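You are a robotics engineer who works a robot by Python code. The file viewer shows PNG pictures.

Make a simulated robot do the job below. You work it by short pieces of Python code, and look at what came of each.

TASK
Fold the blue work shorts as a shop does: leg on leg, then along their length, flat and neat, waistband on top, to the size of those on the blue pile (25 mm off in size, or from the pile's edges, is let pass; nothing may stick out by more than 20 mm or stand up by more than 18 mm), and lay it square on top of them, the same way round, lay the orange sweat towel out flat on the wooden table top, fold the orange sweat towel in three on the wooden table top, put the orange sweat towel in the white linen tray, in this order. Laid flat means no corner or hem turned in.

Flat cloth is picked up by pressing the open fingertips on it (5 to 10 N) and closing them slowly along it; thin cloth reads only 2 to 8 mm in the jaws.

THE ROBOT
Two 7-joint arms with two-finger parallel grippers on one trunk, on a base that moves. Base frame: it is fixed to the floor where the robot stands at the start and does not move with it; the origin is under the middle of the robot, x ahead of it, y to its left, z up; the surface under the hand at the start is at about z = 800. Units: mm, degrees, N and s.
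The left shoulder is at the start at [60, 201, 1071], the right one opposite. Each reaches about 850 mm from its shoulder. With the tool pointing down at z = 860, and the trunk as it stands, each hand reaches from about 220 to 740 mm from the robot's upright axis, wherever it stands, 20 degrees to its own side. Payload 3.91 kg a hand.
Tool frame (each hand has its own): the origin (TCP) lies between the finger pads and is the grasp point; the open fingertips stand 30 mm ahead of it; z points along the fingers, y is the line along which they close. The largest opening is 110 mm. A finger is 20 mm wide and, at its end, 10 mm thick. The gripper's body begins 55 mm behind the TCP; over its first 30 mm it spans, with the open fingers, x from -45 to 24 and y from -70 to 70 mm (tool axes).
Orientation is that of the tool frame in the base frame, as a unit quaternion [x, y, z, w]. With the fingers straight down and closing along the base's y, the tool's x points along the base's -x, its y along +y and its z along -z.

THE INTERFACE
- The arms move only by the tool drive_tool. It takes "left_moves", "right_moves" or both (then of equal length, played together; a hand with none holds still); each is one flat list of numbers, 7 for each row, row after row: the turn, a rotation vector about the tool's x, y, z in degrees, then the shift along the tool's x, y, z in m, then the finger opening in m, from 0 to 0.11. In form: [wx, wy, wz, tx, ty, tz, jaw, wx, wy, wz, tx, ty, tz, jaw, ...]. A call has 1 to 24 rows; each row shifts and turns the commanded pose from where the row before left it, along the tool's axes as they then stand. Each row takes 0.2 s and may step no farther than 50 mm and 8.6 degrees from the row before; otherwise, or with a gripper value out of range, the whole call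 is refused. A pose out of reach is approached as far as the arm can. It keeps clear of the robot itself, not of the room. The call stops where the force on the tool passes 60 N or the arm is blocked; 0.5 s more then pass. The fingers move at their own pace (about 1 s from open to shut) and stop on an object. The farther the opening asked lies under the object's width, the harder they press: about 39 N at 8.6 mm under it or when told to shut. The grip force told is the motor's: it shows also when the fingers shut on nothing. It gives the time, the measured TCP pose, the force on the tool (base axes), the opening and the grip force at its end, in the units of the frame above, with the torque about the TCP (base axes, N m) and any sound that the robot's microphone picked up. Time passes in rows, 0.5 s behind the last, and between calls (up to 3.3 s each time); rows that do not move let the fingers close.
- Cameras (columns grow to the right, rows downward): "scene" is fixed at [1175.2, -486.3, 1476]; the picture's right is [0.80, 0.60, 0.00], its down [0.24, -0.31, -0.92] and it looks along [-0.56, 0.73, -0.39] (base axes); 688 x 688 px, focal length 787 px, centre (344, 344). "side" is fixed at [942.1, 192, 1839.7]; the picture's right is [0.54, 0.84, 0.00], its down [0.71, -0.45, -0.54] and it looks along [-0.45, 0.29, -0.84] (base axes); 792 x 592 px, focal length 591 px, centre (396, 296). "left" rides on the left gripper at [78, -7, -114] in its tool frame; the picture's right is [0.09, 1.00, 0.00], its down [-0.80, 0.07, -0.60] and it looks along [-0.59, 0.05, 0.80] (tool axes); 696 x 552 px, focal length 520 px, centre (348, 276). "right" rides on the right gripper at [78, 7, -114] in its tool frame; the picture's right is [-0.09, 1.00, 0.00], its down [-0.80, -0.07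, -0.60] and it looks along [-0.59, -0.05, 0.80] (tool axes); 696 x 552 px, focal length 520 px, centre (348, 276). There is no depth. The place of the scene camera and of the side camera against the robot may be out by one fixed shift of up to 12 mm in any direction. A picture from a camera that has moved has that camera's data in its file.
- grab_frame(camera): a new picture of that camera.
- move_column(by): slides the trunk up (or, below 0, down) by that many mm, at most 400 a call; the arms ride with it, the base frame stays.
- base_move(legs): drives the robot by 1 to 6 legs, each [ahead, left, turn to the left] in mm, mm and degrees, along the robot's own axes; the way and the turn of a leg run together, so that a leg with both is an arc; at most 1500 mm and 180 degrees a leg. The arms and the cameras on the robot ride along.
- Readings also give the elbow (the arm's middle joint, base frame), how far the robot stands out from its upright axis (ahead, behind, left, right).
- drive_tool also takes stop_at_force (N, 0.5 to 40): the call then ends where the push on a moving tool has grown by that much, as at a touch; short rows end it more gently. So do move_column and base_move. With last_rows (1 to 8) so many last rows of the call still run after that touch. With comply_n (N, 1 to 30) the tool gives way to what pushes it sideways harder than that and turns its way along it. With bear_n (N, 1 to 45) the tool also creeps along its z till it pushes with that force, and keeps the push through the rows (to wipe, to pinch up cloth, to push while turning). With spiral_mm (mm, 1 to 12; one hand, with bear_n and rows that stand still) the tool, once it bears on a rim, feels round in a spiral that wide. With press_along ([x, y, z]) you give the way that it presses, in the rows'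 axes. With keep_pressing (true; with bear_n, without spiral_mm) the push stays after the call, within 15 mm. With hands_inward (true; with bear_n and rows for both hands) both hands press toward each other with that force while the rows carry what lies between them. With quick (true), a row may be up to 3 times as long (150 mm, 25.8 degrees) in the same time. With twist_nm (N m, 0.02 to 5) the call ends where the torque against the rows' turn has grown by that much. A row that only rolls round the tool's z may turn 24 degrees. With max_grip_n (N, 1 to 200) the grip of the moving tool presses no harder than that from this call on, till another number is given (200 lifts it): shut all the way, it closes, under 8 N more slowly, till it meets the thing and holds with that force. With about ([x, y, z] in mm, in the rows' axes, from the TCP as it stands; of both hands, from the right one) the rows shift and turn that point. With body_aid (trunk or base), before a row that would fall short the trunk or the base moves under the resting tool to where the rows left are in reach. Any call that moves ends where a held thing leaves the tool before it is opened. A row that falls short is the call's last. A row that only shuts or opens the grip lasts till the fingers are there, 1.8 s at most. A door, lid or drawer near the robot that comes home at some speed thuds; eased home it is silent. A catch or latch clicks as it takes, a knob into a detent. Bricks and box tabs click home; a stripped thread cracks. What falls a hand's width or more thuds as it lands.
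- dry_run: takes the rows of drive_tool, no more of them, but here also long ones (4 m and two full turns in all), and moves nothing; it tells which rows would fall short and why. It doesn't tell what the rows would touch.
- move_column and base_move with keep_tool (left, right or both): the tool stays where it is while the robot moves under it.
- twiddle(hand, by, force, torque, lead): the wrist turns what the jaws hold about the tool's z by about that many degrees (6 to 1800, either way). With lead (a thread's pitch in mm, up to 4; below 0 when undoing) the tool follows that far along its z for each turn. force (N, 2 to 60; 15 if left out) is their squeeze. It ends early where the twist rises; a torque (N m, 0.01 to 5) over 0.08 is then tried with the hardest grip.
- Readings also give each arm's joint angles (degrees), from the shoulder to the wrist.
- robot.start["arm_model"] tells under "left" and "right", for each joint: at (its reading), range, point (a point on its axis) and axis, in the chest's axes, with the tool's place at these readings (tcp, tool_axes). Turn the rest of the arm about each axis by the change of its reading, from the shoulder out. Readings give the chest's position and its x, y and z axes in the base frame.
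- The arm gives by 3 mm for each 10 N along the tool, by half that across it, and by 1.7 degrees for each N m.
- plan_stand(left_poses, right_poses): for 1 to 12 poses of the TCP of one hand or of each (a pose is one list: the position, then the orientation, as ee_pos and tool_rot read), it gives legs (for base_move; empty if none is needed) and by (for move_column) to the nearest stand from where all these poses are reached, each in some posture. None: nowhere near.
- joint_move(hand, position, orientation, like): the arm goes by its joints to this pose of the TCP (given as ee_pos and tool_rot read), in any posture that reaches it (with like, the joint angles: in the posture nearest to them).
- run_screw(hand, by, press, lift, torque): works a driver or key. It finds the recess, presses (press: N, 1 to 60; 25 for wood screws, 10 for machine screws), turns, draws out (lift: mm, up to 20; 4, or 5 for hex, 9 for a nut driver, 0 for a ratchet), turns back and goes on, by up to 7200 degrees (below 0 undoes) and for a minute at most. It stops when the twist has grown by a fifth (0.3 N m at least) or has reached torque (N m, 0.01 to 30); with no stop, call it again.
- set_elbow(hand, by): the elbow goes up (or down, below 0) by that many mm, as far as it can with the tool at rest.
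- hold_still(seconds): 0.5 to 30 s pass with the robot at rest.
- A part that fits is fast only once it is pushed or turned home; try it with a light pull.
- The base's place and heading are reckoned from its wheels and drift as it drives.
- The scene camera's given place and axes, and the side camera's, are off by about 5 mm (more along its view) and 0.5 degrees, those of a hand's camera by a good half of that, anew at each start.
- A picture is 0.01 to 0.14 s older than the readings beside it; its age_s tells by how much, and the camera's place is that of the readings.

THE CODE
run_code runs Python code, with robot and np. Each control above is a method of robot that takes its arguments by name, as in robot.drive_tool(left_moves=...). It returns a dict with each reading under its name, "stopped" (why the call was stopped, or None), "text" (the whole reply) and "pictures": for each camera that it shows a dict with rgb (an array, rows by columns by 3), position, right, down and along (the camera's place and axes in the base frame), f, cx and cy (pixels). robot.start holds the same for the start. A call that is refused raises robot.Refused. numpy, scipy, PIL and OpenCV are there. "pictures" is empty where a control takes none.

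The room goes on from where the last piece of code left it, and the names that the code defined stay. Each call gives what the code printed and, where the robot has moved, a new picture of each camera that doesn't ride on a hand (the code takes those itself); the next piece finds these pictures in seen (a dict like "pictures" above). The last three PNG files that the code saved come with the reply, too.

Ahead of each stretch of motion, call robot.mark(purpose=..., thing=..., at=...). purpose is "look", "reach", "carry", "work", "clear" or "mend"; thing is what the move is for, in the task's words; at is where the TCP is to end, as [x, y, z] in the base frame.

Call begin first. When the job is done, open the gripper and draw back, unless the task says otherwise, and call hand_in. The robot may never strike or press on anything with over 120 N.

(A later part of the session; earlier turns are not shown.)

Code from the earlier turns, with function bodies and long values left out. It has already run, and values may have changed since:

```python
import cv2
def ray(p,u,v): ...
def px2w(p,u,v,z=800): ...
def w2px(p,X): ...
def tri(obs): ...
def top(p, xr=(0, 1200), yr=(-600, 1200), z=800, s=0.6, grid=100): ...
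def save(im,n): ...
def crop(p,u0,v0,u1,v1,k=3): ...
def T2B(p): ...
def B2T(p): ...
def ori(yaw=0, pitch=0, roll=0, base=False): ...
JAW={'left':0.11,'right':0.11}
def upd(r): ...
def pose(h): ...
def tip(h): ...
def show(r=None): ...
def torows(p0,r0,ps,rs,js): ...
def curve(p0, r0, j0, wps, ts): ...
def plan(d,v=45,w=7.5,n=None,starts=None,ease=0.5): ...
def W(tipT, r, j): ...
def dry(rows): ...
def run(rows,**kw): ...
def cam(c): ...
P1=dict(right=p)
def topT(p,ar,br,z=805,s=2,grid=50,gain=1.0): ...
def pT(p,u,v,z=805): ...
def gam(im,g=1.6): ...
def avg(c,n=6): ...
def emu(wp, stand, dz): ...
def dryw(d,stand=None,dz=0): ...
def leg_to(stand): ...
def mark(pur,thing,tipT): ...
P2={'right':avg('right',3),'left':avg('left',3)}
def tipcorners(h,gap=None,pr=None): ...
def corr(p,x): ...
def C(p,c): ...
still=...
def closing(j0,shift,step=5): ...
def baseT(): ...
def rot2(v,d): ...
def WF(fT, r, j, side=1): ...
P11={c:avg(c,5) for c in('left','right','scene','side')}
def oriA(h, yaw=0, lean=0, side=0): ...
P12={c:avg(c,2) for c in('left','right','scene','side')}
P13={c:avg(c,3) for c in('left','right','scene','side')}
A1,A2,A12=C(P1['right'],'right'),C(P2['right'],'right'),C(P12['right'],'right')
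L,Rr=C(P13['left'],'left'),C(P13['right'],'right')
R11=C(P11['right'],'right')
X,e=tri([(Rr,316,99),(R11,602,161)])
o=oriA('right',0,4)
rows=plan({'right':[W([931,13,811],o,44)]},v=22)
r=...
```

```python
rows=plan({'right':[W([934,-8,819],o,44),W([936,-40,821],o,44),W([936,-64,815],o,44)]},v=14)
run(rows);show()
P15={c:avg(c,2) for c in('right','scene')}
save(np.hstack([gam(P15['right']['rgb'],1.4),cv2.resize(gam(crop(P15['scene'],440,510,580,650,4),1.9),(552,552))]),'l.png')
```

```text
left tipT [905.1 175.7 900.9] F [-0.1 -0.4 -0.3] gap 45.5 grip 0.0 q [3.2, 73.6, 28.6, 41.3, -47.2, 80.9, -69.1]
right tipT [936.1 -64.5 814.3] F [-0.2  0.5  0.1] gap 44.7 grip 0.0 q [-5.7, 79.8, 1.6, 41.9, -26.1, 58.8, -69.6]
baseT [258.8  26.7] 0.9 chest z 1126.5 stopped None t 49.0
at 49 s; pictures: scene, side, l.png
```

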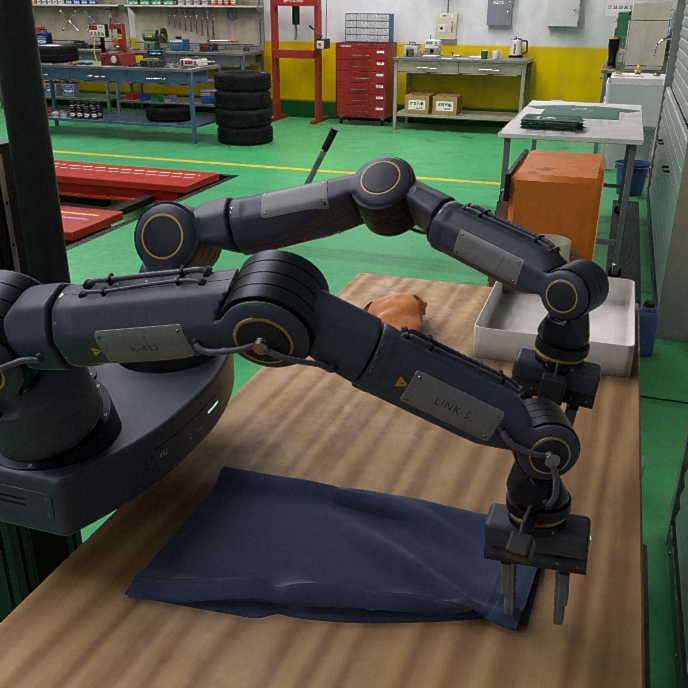

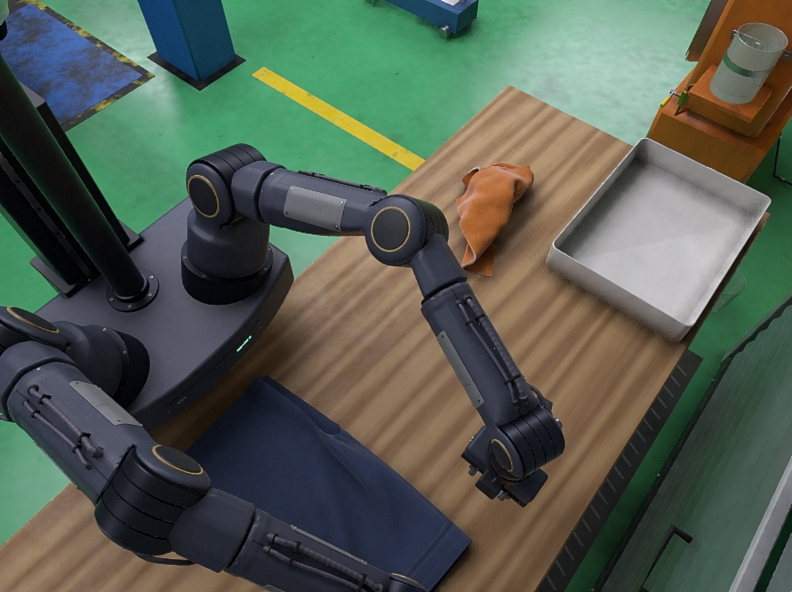

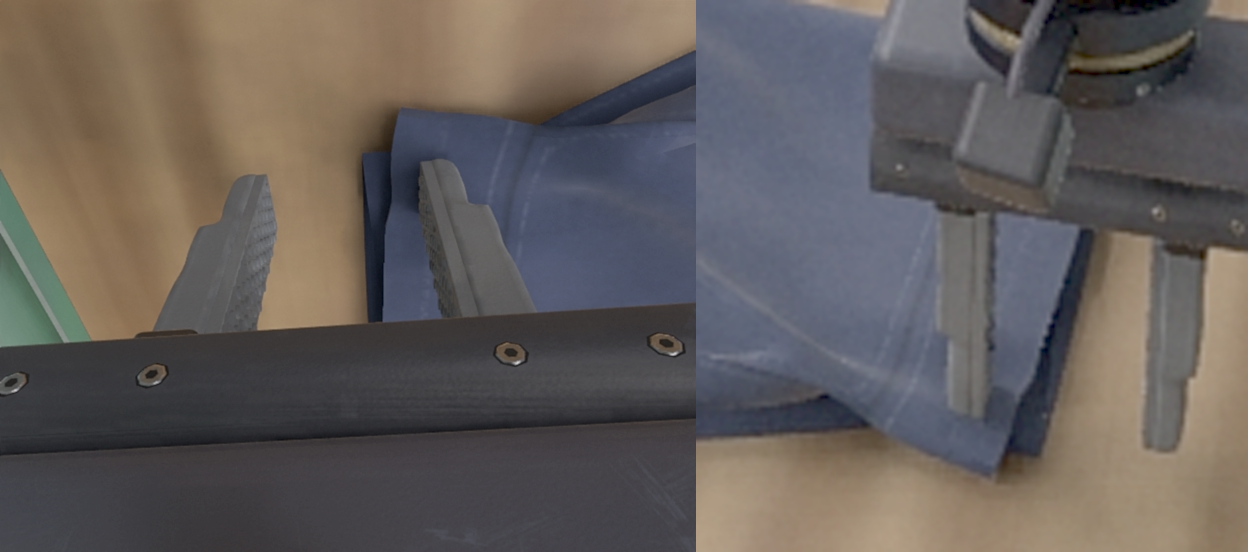

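```python
Rr=C(P15['right'],'right');P15['left']=avg('left',2);L=C(P15['left'],'left')
print('upper corner',pT(Rr,400,109,812),'lower corner',pT(Rr,362,153,804),'upper edge',pT(Rr,383,320,812),'lower edge',pT(Rr,367,320,802))
save(gam(P15['left']['rgb'],1.4),'l.png')
save(topT(avg('side',2),(400,980),(-220,250),z=810,s=1.6,gain=1.7),'b.png')
save(gam(crop(P15['scene'],110,440,580,650,3),1.7),'a.png')
```

```text
upper corner [917.2 -89.9 812. ] lower corner [929.4 -74.  804. ] upper edge [925.7 -11.4 812. ] lower edge [932.7  -2.7 802. ]
at 49 s; pictures: l.png, b.png, a.png
```

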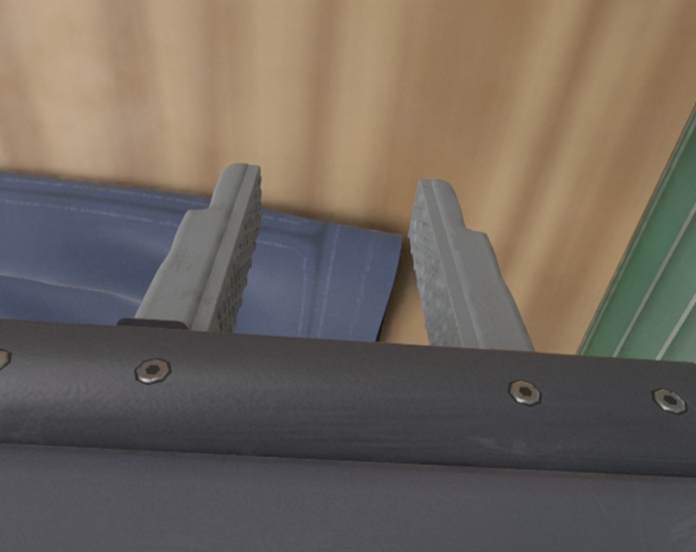

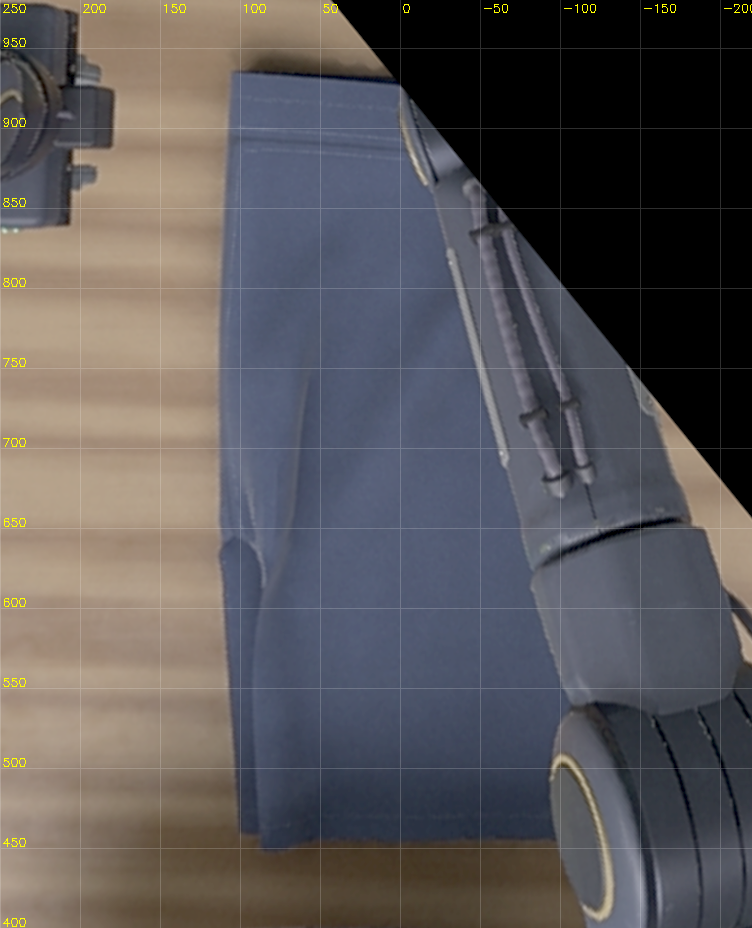

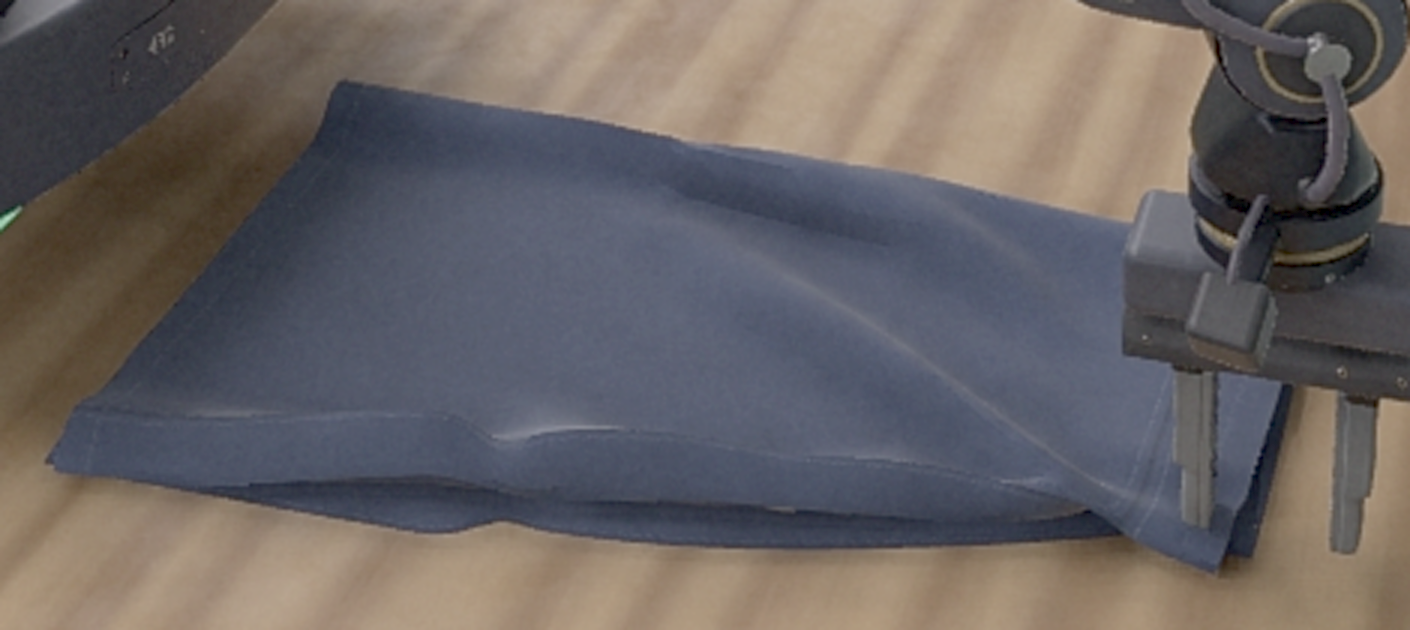

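```python
run(plan({'right':[W([942,-53,813],o,44)]},v=6))
r=upd(robot.drive_tool(right_moves=still(.044,6),bear_n=7));show()
mark('reach','blue work shorts',[912,-50,803])
d={'right':[W([940,-53,826],o,44),W([914,-50,832],oriA('right',0,-5),44)],'left':[W([908,140,870],oriA('left',0,-5),44),W([914,95,845],oriA('left',0,-5),44)]}
rows=plan(d,v=22);r=dry(rows)
if 'every row' in r['text']:
    run(rows);show()
    P16={c:avg(c,2) for c in('left','right','scene')}
    save(np.hstack([gam(P16['left']['rgb'],1.4),gam(P16['right']['rgb'],1.4)]),'l.png')
    save(gam(crop(P16['scene'],400,480,580,650,5),1.8),'a.png')
```

```text
left tipT [904.9 175.7 900.8] F [ 0.  -0.2 -0.1] gap 45.5 grip 0.1 q [3.2, 73.8, 28.6, 41.1, -47.2, 81.0, -69.1]
right tipT [942.4 -52.6 808.2] F [-1.5 -0.9  6.4] gap 44.9 grip 0.9 q [-6.4, 83.0, 2.0, 37.0, -25.9, 60.6, -70.4]
baseT [258.8  26.7] 0.9 chest z 1126.6 stopped None t 51.4
6 rows: every row is in reach
left tipT [913.5  94.8 844.5] F [ 0.  -0.2 -0.1] gap 45.5 grip 0.0 q [-5.5, 87.1, 27.0, 26.8, -46.9, 81.3, -67.7]
right tipT [914.  -50.7 828.4] F [0.  0.1 0.3] gap 44.7 grip 0.0 q [-6.7, 82.5, 3.4, 34.2, -23.5, 72.4, -71.6]
baseT [258.8  26.7] 0.9 chest z 1126.5 stopped None t 53.2
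at 53 s; pictures: scene, side, l.png, a.png
```

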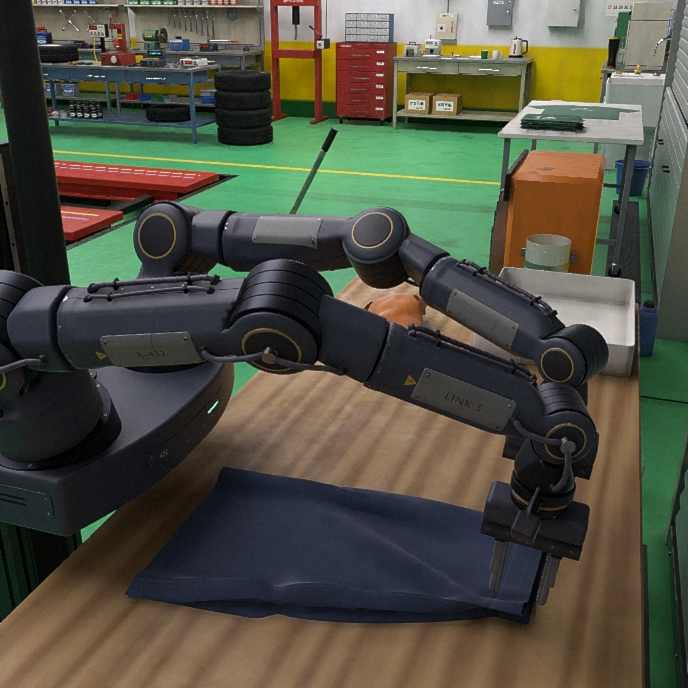

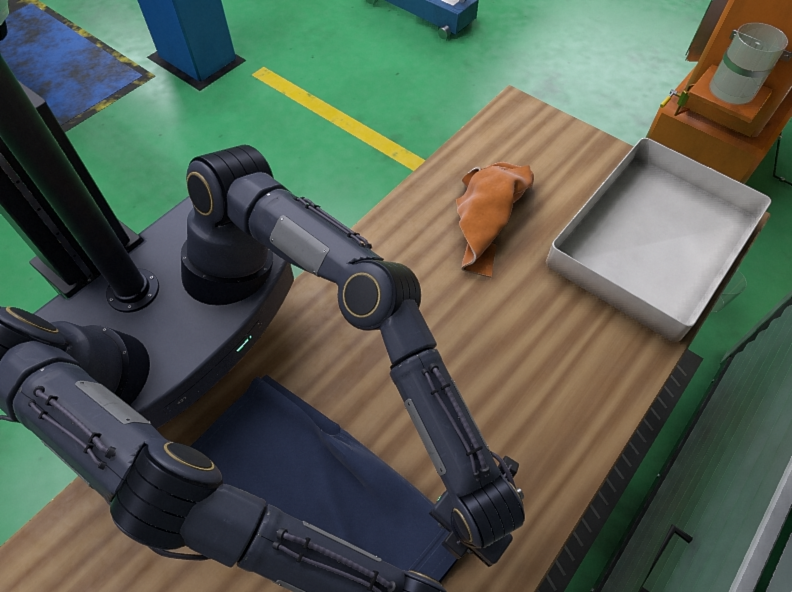

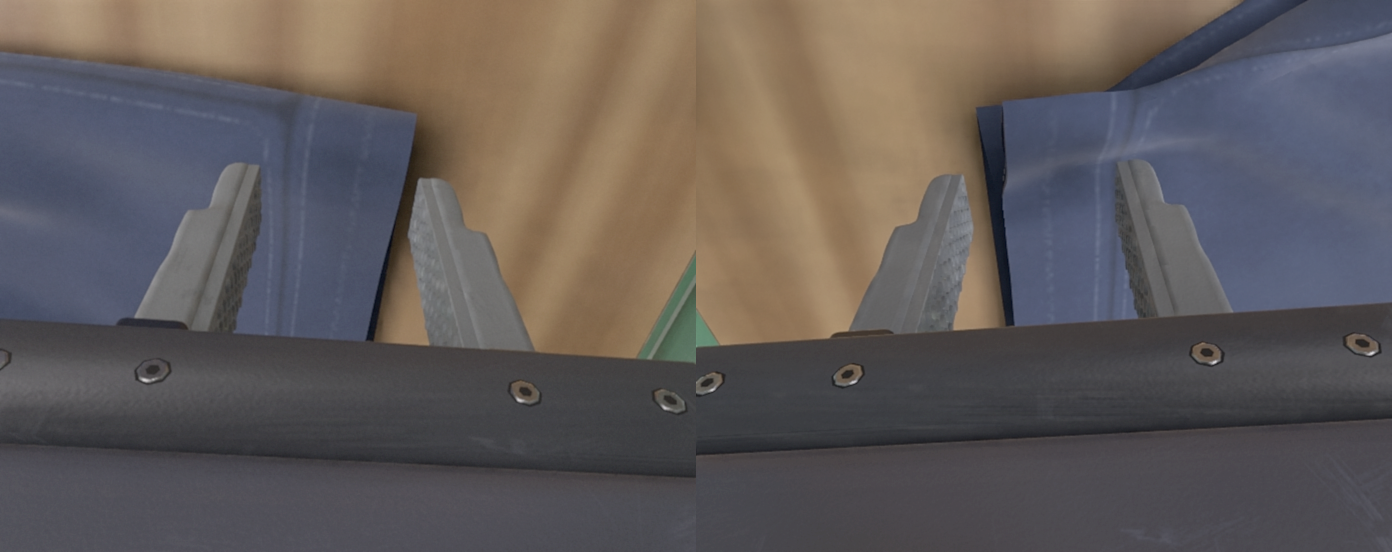

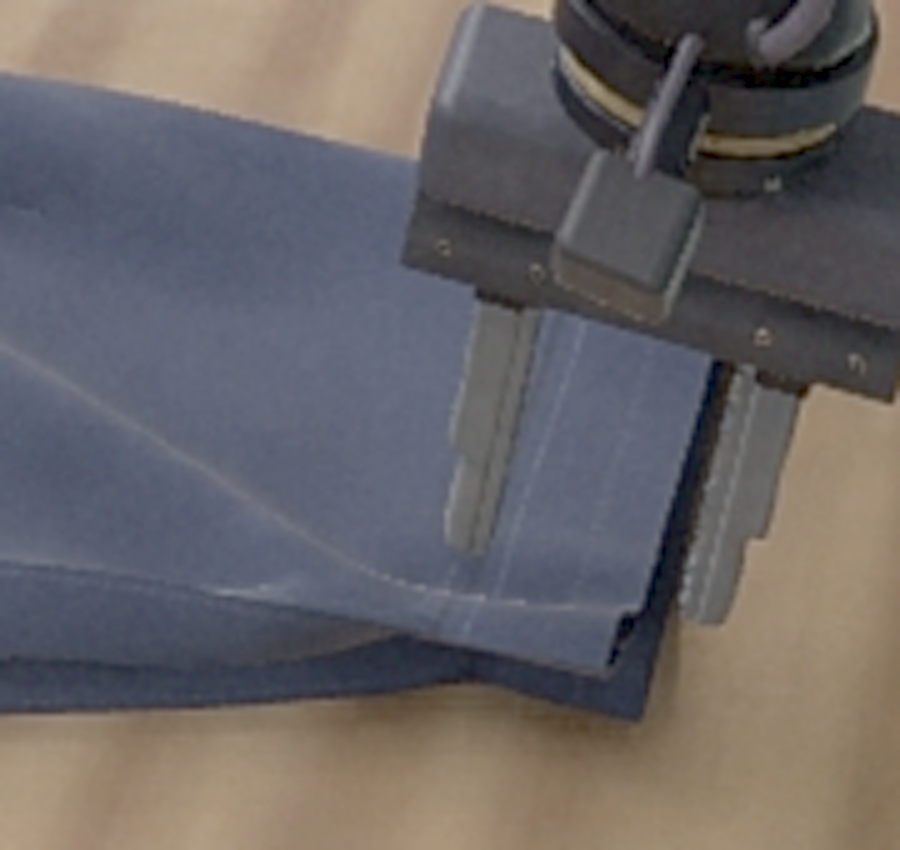

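```python
L,Rr=C(P16['left'],'left'),C(P16['right'],'right')
print('R lower corner',pT(Rr,281,107,804),'lower edge',pT(Rr,292,200,801),pT(Rr,309,320,801),'upper corner',pT(Rr,307,101,816),'upper edge',pT(Rr,317,320,810))
print('L corner',pT(L,416,114,812),pT(L,416,114,820),'edge',pT(L,397,230,801),pT(L,375,338,801),pT(L,368,338,812),'fold',pT(L,200,78,812),pT(L,0,52,812))
save(np.hstack([gam(crop(P16['left'],330,80,480,350,3),1.9),gam(crop(P16['right'],230,80,380,350,3),1.9)]),'a.png')
```

```text
R lower corner [929.7 -72.6 804. ] lower edge [931.5 -37.5 801. ] [932.9  21.  801. ] upper corner [920.9 -77.3 816. ] upper edge [928.9  13.7 810. ]
L corner [934.4 113.1 812. ] [933.9 115.7 820. ] edge [935.3  61.6 801. ] [933.4   1.3 801. ] [929.7  10.8 812. ] fold [861.8 116.5 812. ] [794.1 117.3 812. ]
at 53 s; pictures: a.png
```

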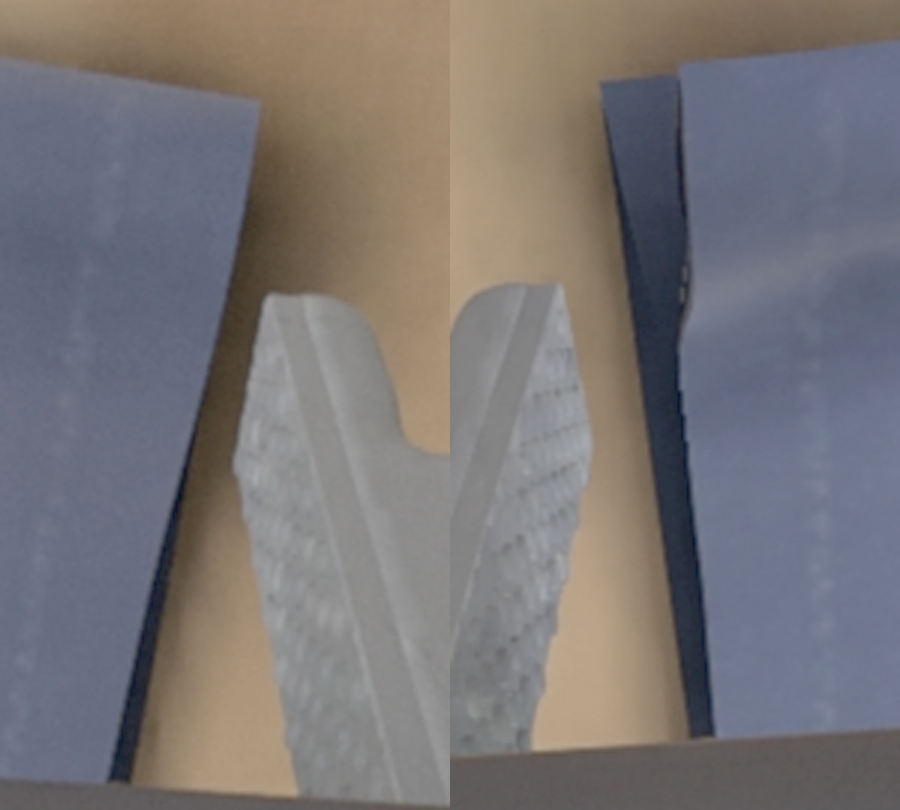

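```python
d={'right':[W([912,-52,810],oriA('right',1,-6),45)],'left':[W([916,92,811],oriA('left',1,-6),45)]}
dryw({'right':[W([912,-52,800],oriA('right',1,-6),45)],'left':[W([916,92,800],oriA('left',1,-6),45)]})
rows=plan(d,v=15);r=dry(rows)
if 'every row' in r['text']:
    run(rows);show()
    r=upd(robot.drive_tool(left_moves=still(.045,6),right_moves=still(.045,6),bear_n=7));show()
    P17={c:avg(c,2) for c in('left','right','scene')}
    save(np.hstack([gam(P17['left']['rgb'],1.4),gam(P17['right']['rgb'],1.4)]),'l.png')
    save(gam(crop(P17['scene'],400,480,580,650,5),1.8),'a.png')
```

```text
every row is in reach
3 rows: every row is in reach
left tipT [916.4  93.  811.3] F [-0.2 -0.2  0.1] gap 45.5 grip 0.1 q [-6.1, 93.1, 26.6, 19.3, -46.5, 81.5, -69.9]
right tipT [912.5 -52.  810.4] F [ 0.4 -0.1  0. ] gap 44.7 grip 0.2 q [-6.2, 85.3, 3.3, 31.6, -23.6, 73.0, -72.9]
baseT [258.8  26.7] 0.9 chest z 1126.5 stopped None t 54.8
left tipT [916.   93.1 803.5] F [ 1.5 -0.1  6.4] gap 45.5 grip 0.1 q [-6.1, 94.4, 26.5, 17.6, -46.2, 81.4, -70.1]
right tipT [912.  -51.6 803.4] F [0.6 0.1 8. ] gap 44.7 grip 0.0 q [-6.0, 86.4, 3.3, 30.6, -23.5, 72.8, -73.1]
baseT [258.9  26.6] 0.9 chest z 1126.7 stopped None t 56.2
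at 56 s; pictures: scene, side, l.png, a.png
```

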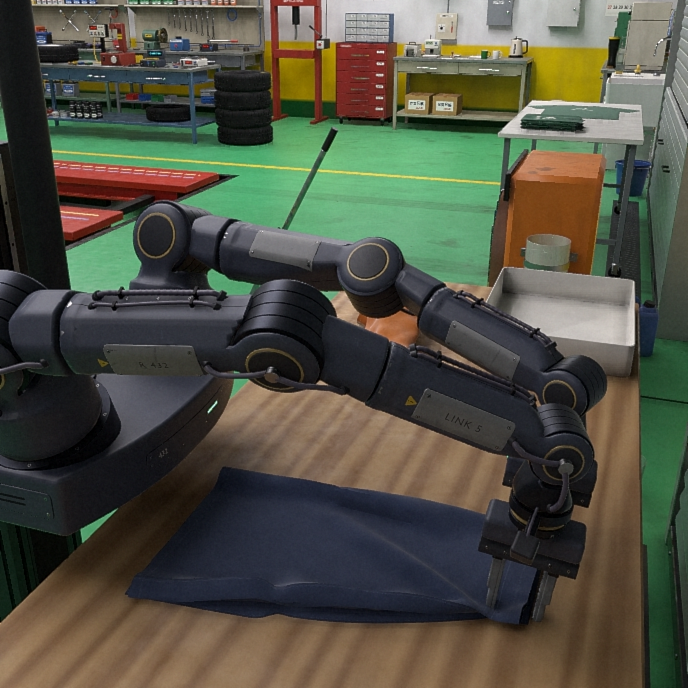

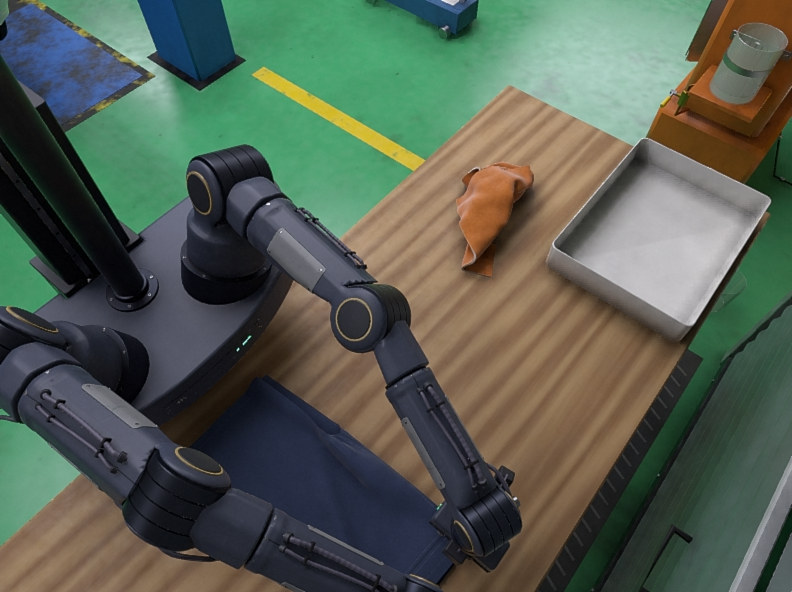

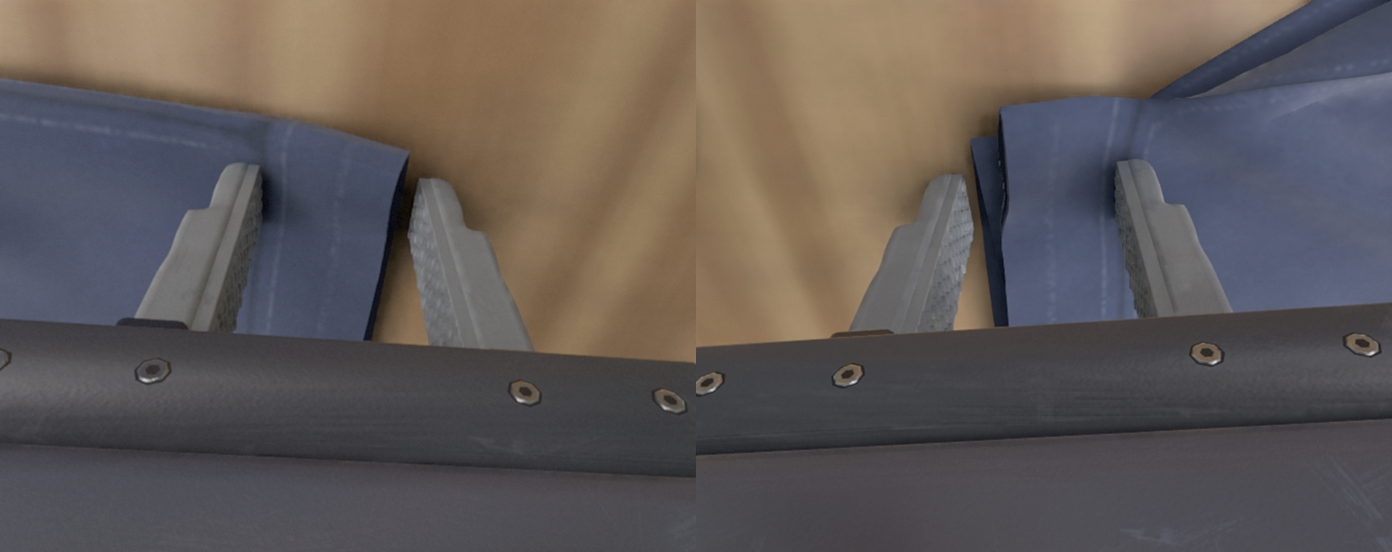

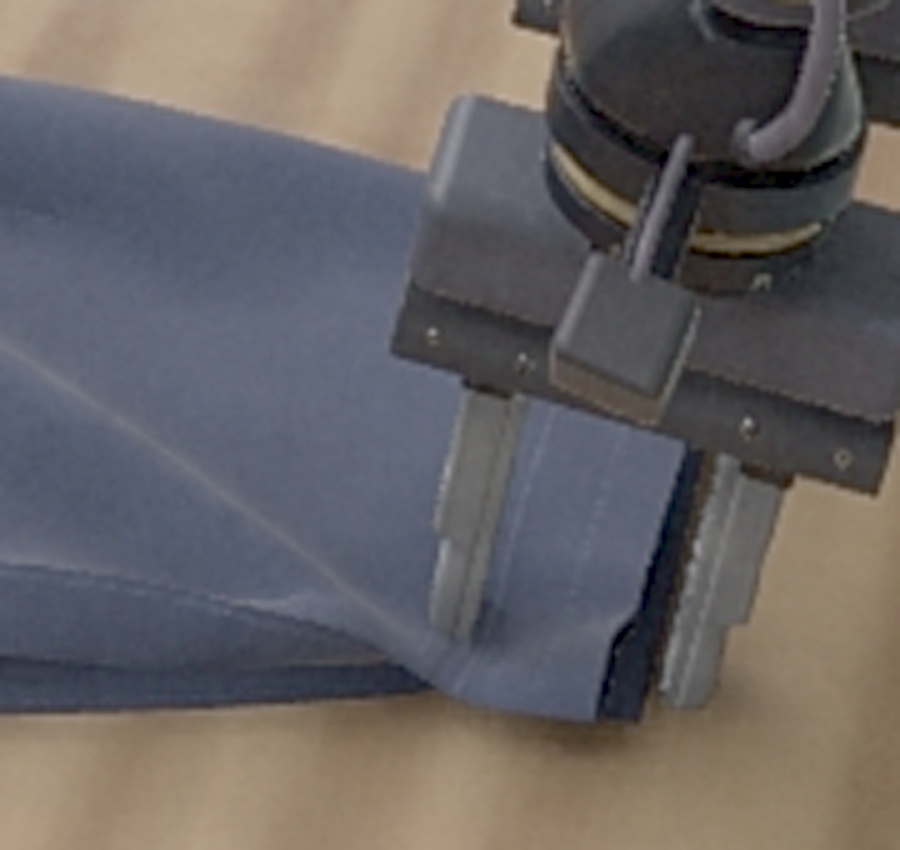

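```python
mark('work','blue work shorts',[898,20,804])
def closingv(h,j0,shiftT,step=5,end=2):
    js=list(np.arange(j0-step,0,-step))+[0];n=len(js);v=pose(h)[1].inv().apply(T2B(shiftT))/1000;m=max(1,n-2);rows=[]
    for i,j in enumerate(js): rows+=[0,0,0,*(map(float,v/m) if i<m else (0,0,0)),float(j)/1000]
    return rows+[0,0,0,0,0,0,0]*end
r=upd(robot.drive_tool(left_moves=closingv('left',45,[-14,0,0]),right_moves=closingv('right',45,[-14,0,0]),bear_n=7));JAW.update(left=0,right=0);show()
P18={c:avg(c,2) for c in('left','right','scene')}
save(np.hstack([gam(crop(P18['left'],180,60,520,350,3),1.6),gam(crop(P18['right'],180,60,520,350,3),1.6)]),'l.png')
save(gam(crop(P18['scene'],400,480,580,650,5),1.8),'a.png')
```

```text
left tipT [902.   92.5 805.6] F [ 1.3 -1.2  7.6] gap 10.8 grip 34.4 q [-3.8, 88.9, 26.0, 30.4, -46.5, 76.5, -65.5]
right tipT [898.6 -51.7 805.9] F [2.1 1.  6.1] gap 9.9 grip 32.6 q [-6.0, 82.2, 3.1, 39.3, -23.7, 68.4, -71.3]
baseT [258.8  26.7] 0.9 chest z 1126.5 stopped None t 59.0
at 59 s; pictures: scene, side, a.png
```

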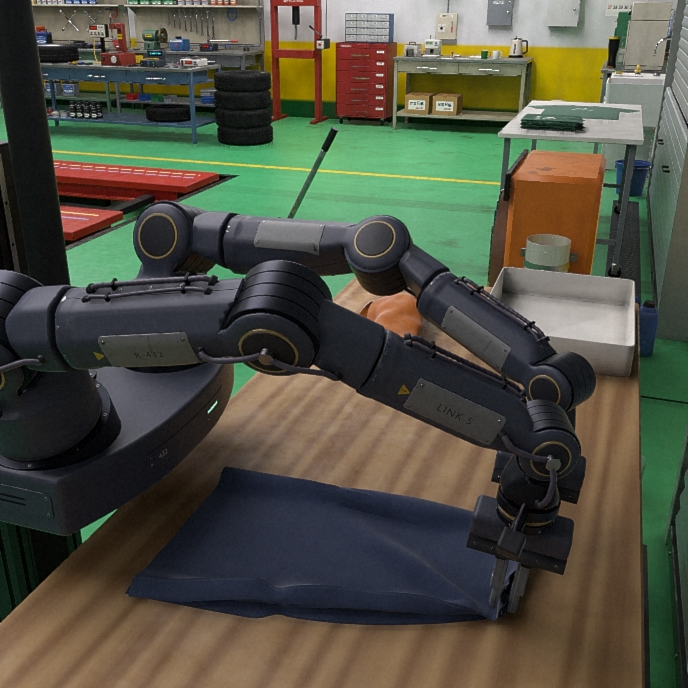

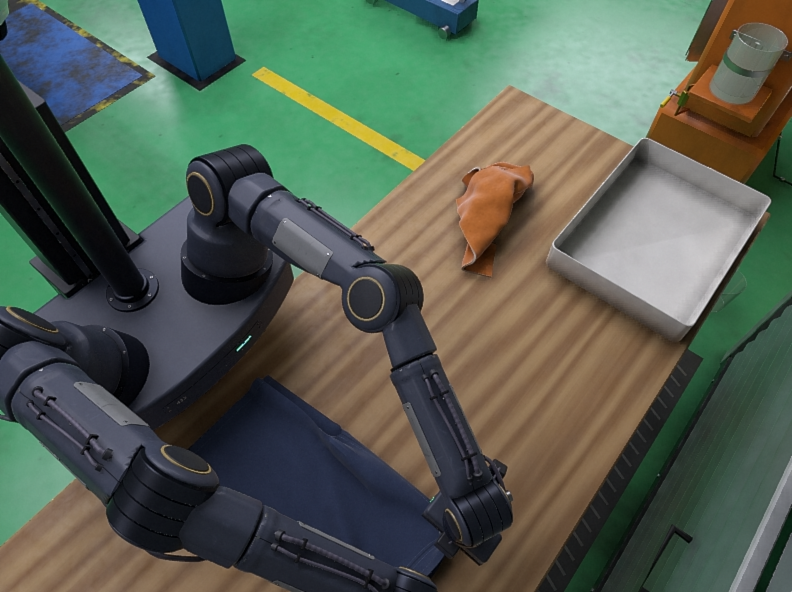

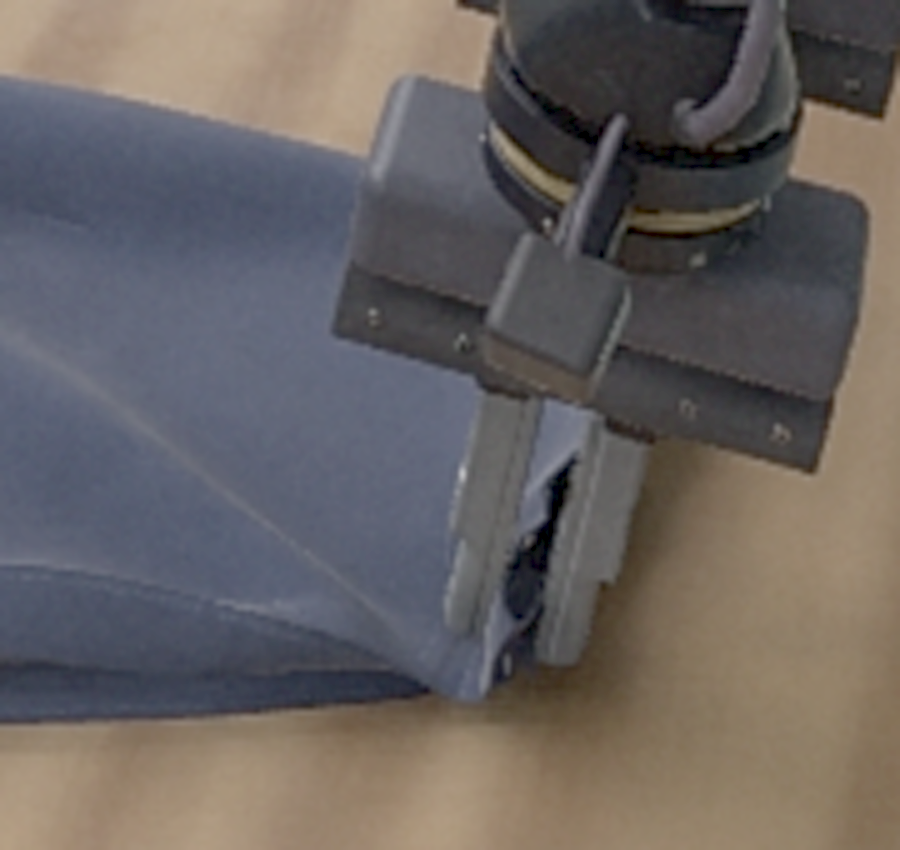

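```python
save(np.hstack([gam(crop(P18['left'],220,80,480,350,3),1.8),gam(crop(P18['right'],220,80,480,350,3),1.8)]),'l2.png')
```

```text
at 59 s; pictures: l2.png
```

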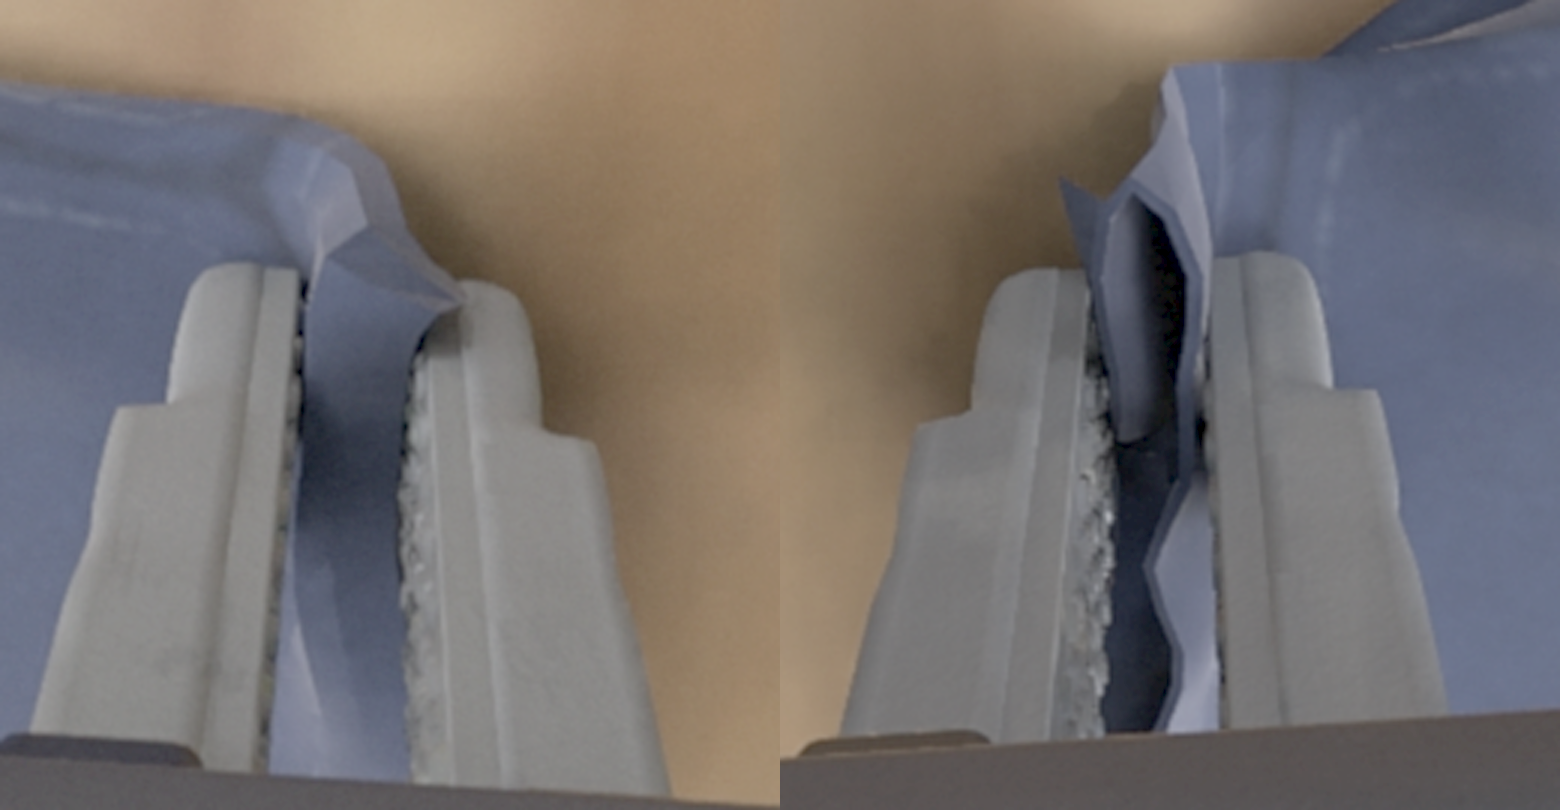

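```python
mark('carry','blue work shorts',[790,20,1330])
def pair(c,yaw=0,lean=0,sep=144,j=0,side=0):
    u=np.array([*rot2([0,sep/2],yaw),0])
    return W(np.array(c)+u,oriA('left',yaw,lean,side),j),W(np.array(c)-u,oriA('right',yaw,lean,side),j)
def both(lst): return {'left':[x[0] for x in lst],'right':[x[1] for x in lst]}
rows=plan(both([pair([885,20.4,850],0,-3),pair([830,20.4,990],0,5)]),v=28);r=dry(rows)
if 'every row' in r['text']:
    run(rows);show()
    P19={c:avg(c,2) for c in('left','right','scene')}
    save(np.hstack([gam(P19['left']['rgb'],1.4),gam(P19['right']['rgb'],1.4)]),'l.png')
    save(gam(crop(P19['scene'],150,350,580,650,3),1.8),'a.png')
```

```text
8 rows: every row is in reach
left tipT [829.   91.3 986.3] F [ 0.2 -0.4 -0.6] gap 10.3 grip 32.4 q [-3.7, 53.6, 28.0, 74.2, -47.1, 68.1, -46.7]
right tipT [828.9 -49.8 986.8] F [-0.7  0.1 -1.3] gap 8.1 grip 25.2 q [-15.3, 47.4, 1.6, 77.5, -26.3, 59.0, -58.6]
baseT [258.8  26.7] 0.9 chest z 1127.1 stopped None t 61.1
at 61 s; pictures: scene, side, l.png, a.png
```

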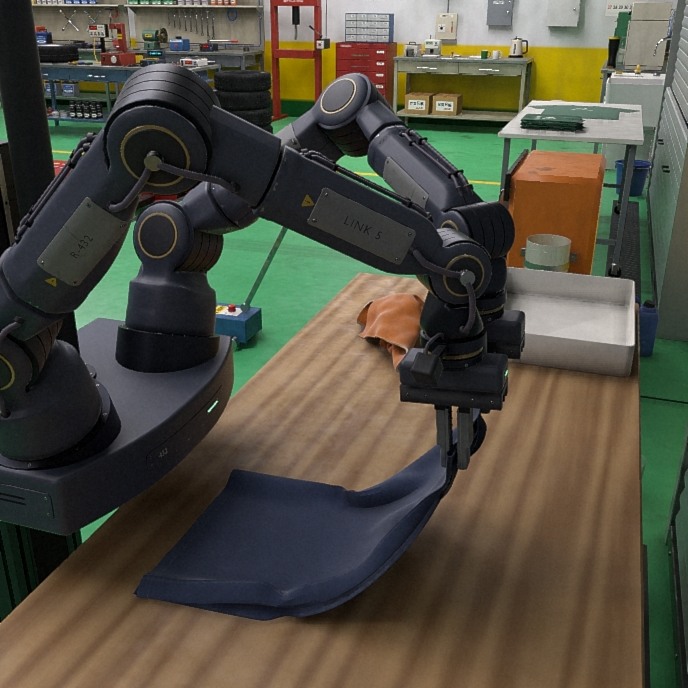

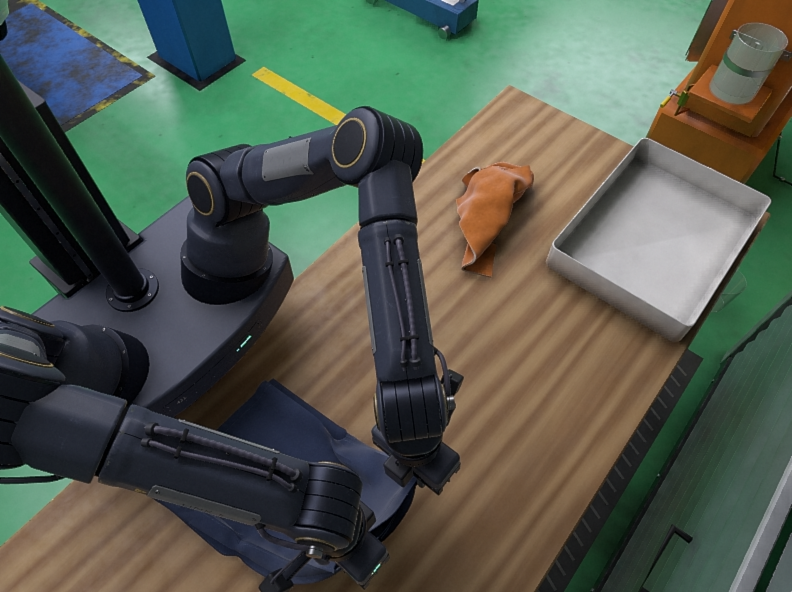

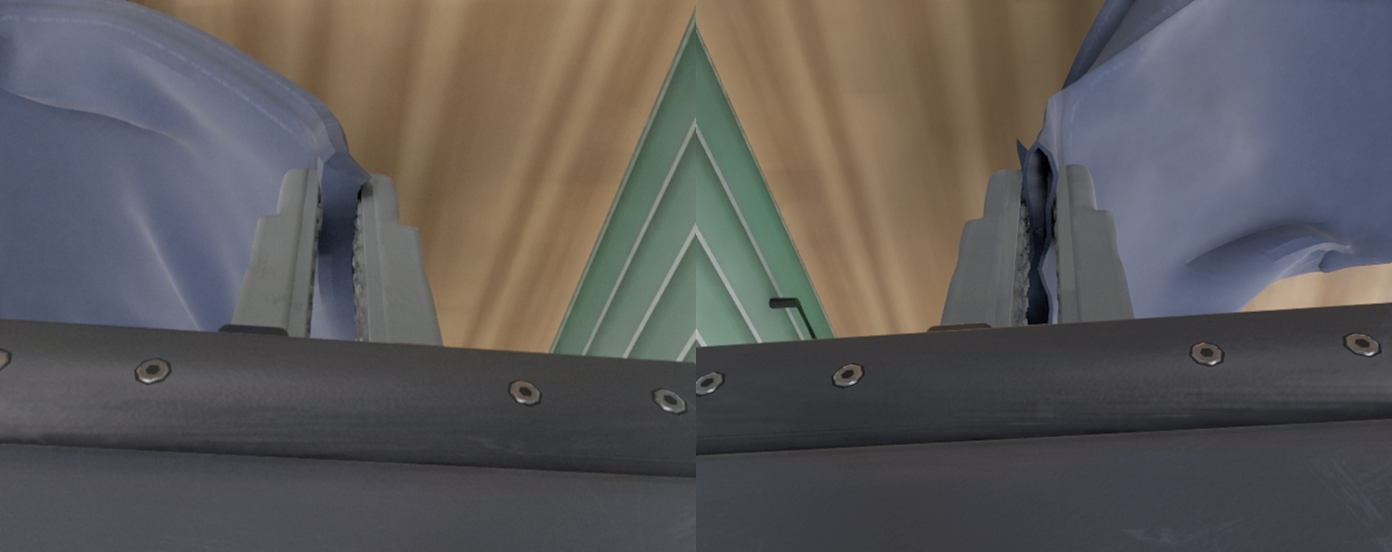

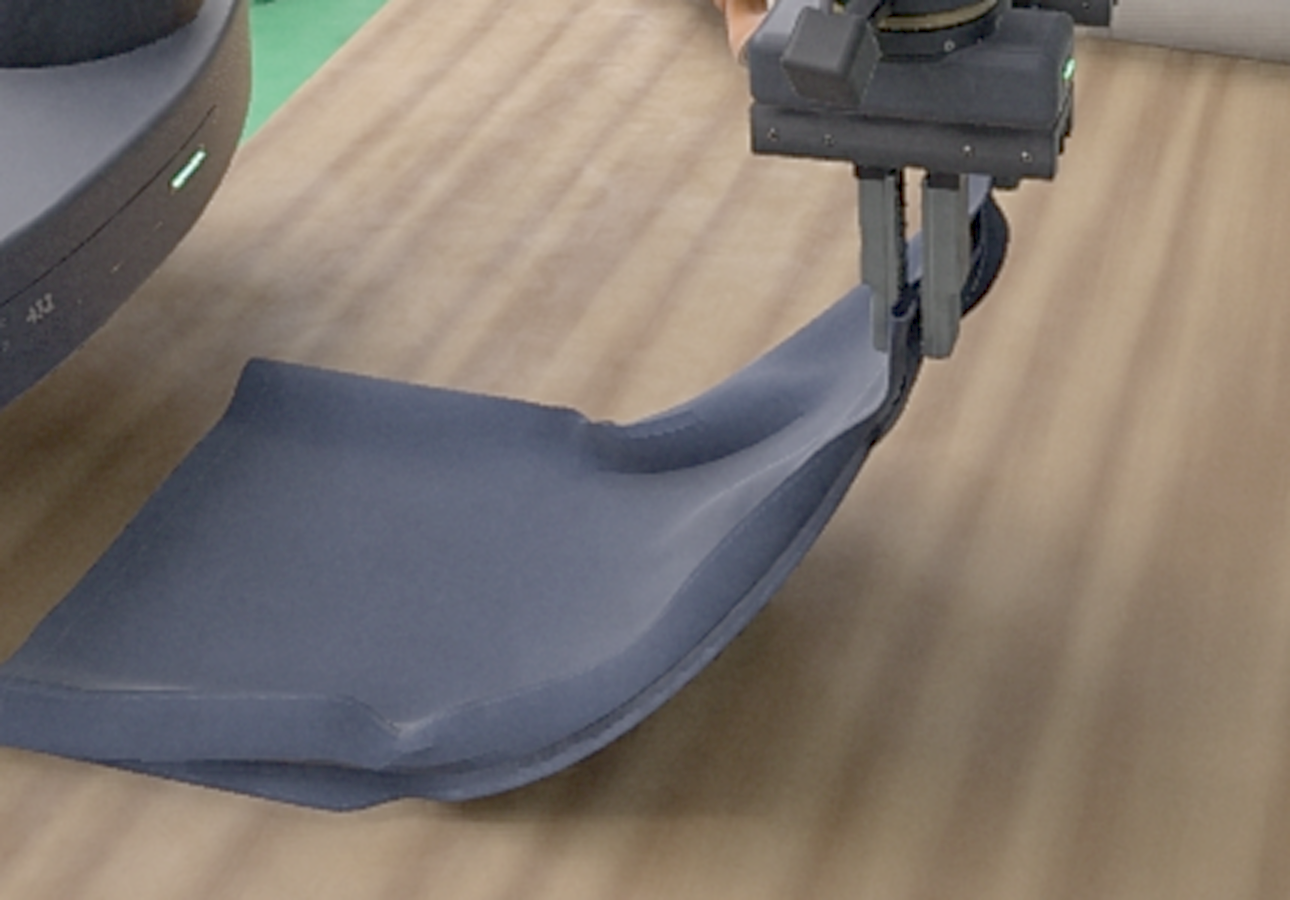

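```python
rows=plan(both([pair([780,20.4,1150],0,14),pair([790,20.4,1330],0,25)]),v=32);r=dry(rows)
if 'every row' in r['text']:
    run(rows);show()
    P20={c:avg(c,2) for c in('left','right','scene','side')}
    save(np.hstack([gam(P20['left']['rgb'],1.4),gam(P20['right']['rgb'],1.4)]),'l.png')
    save(gam(crop(P20['scene'],280,130,580,620,2.5),1.8),'a.png')
```

```text
13 rows: every row is in reach
left tipT [ 788.7   92.5 1329.9] F [-0.  -0.4 -1.2] gap 10.6 grip 33.3 q [-18.7, 29.2, 34.4, 56.3, -47.7, 93.4, -52.2]
right tipT [ 789.7  -52.1 1329.3] F [-0.9  0.6 -2.4] gap 7.7 grip 23.5 q [-31.2, 23.4, 5.3, 59.0, -32.7, 87.5, -58.8]
baseT [258.8  26.7] 0.9 chest z 1126.6 stopped None t 64.5
at 68 s; pictures: scene, side, l.png, a.png
```

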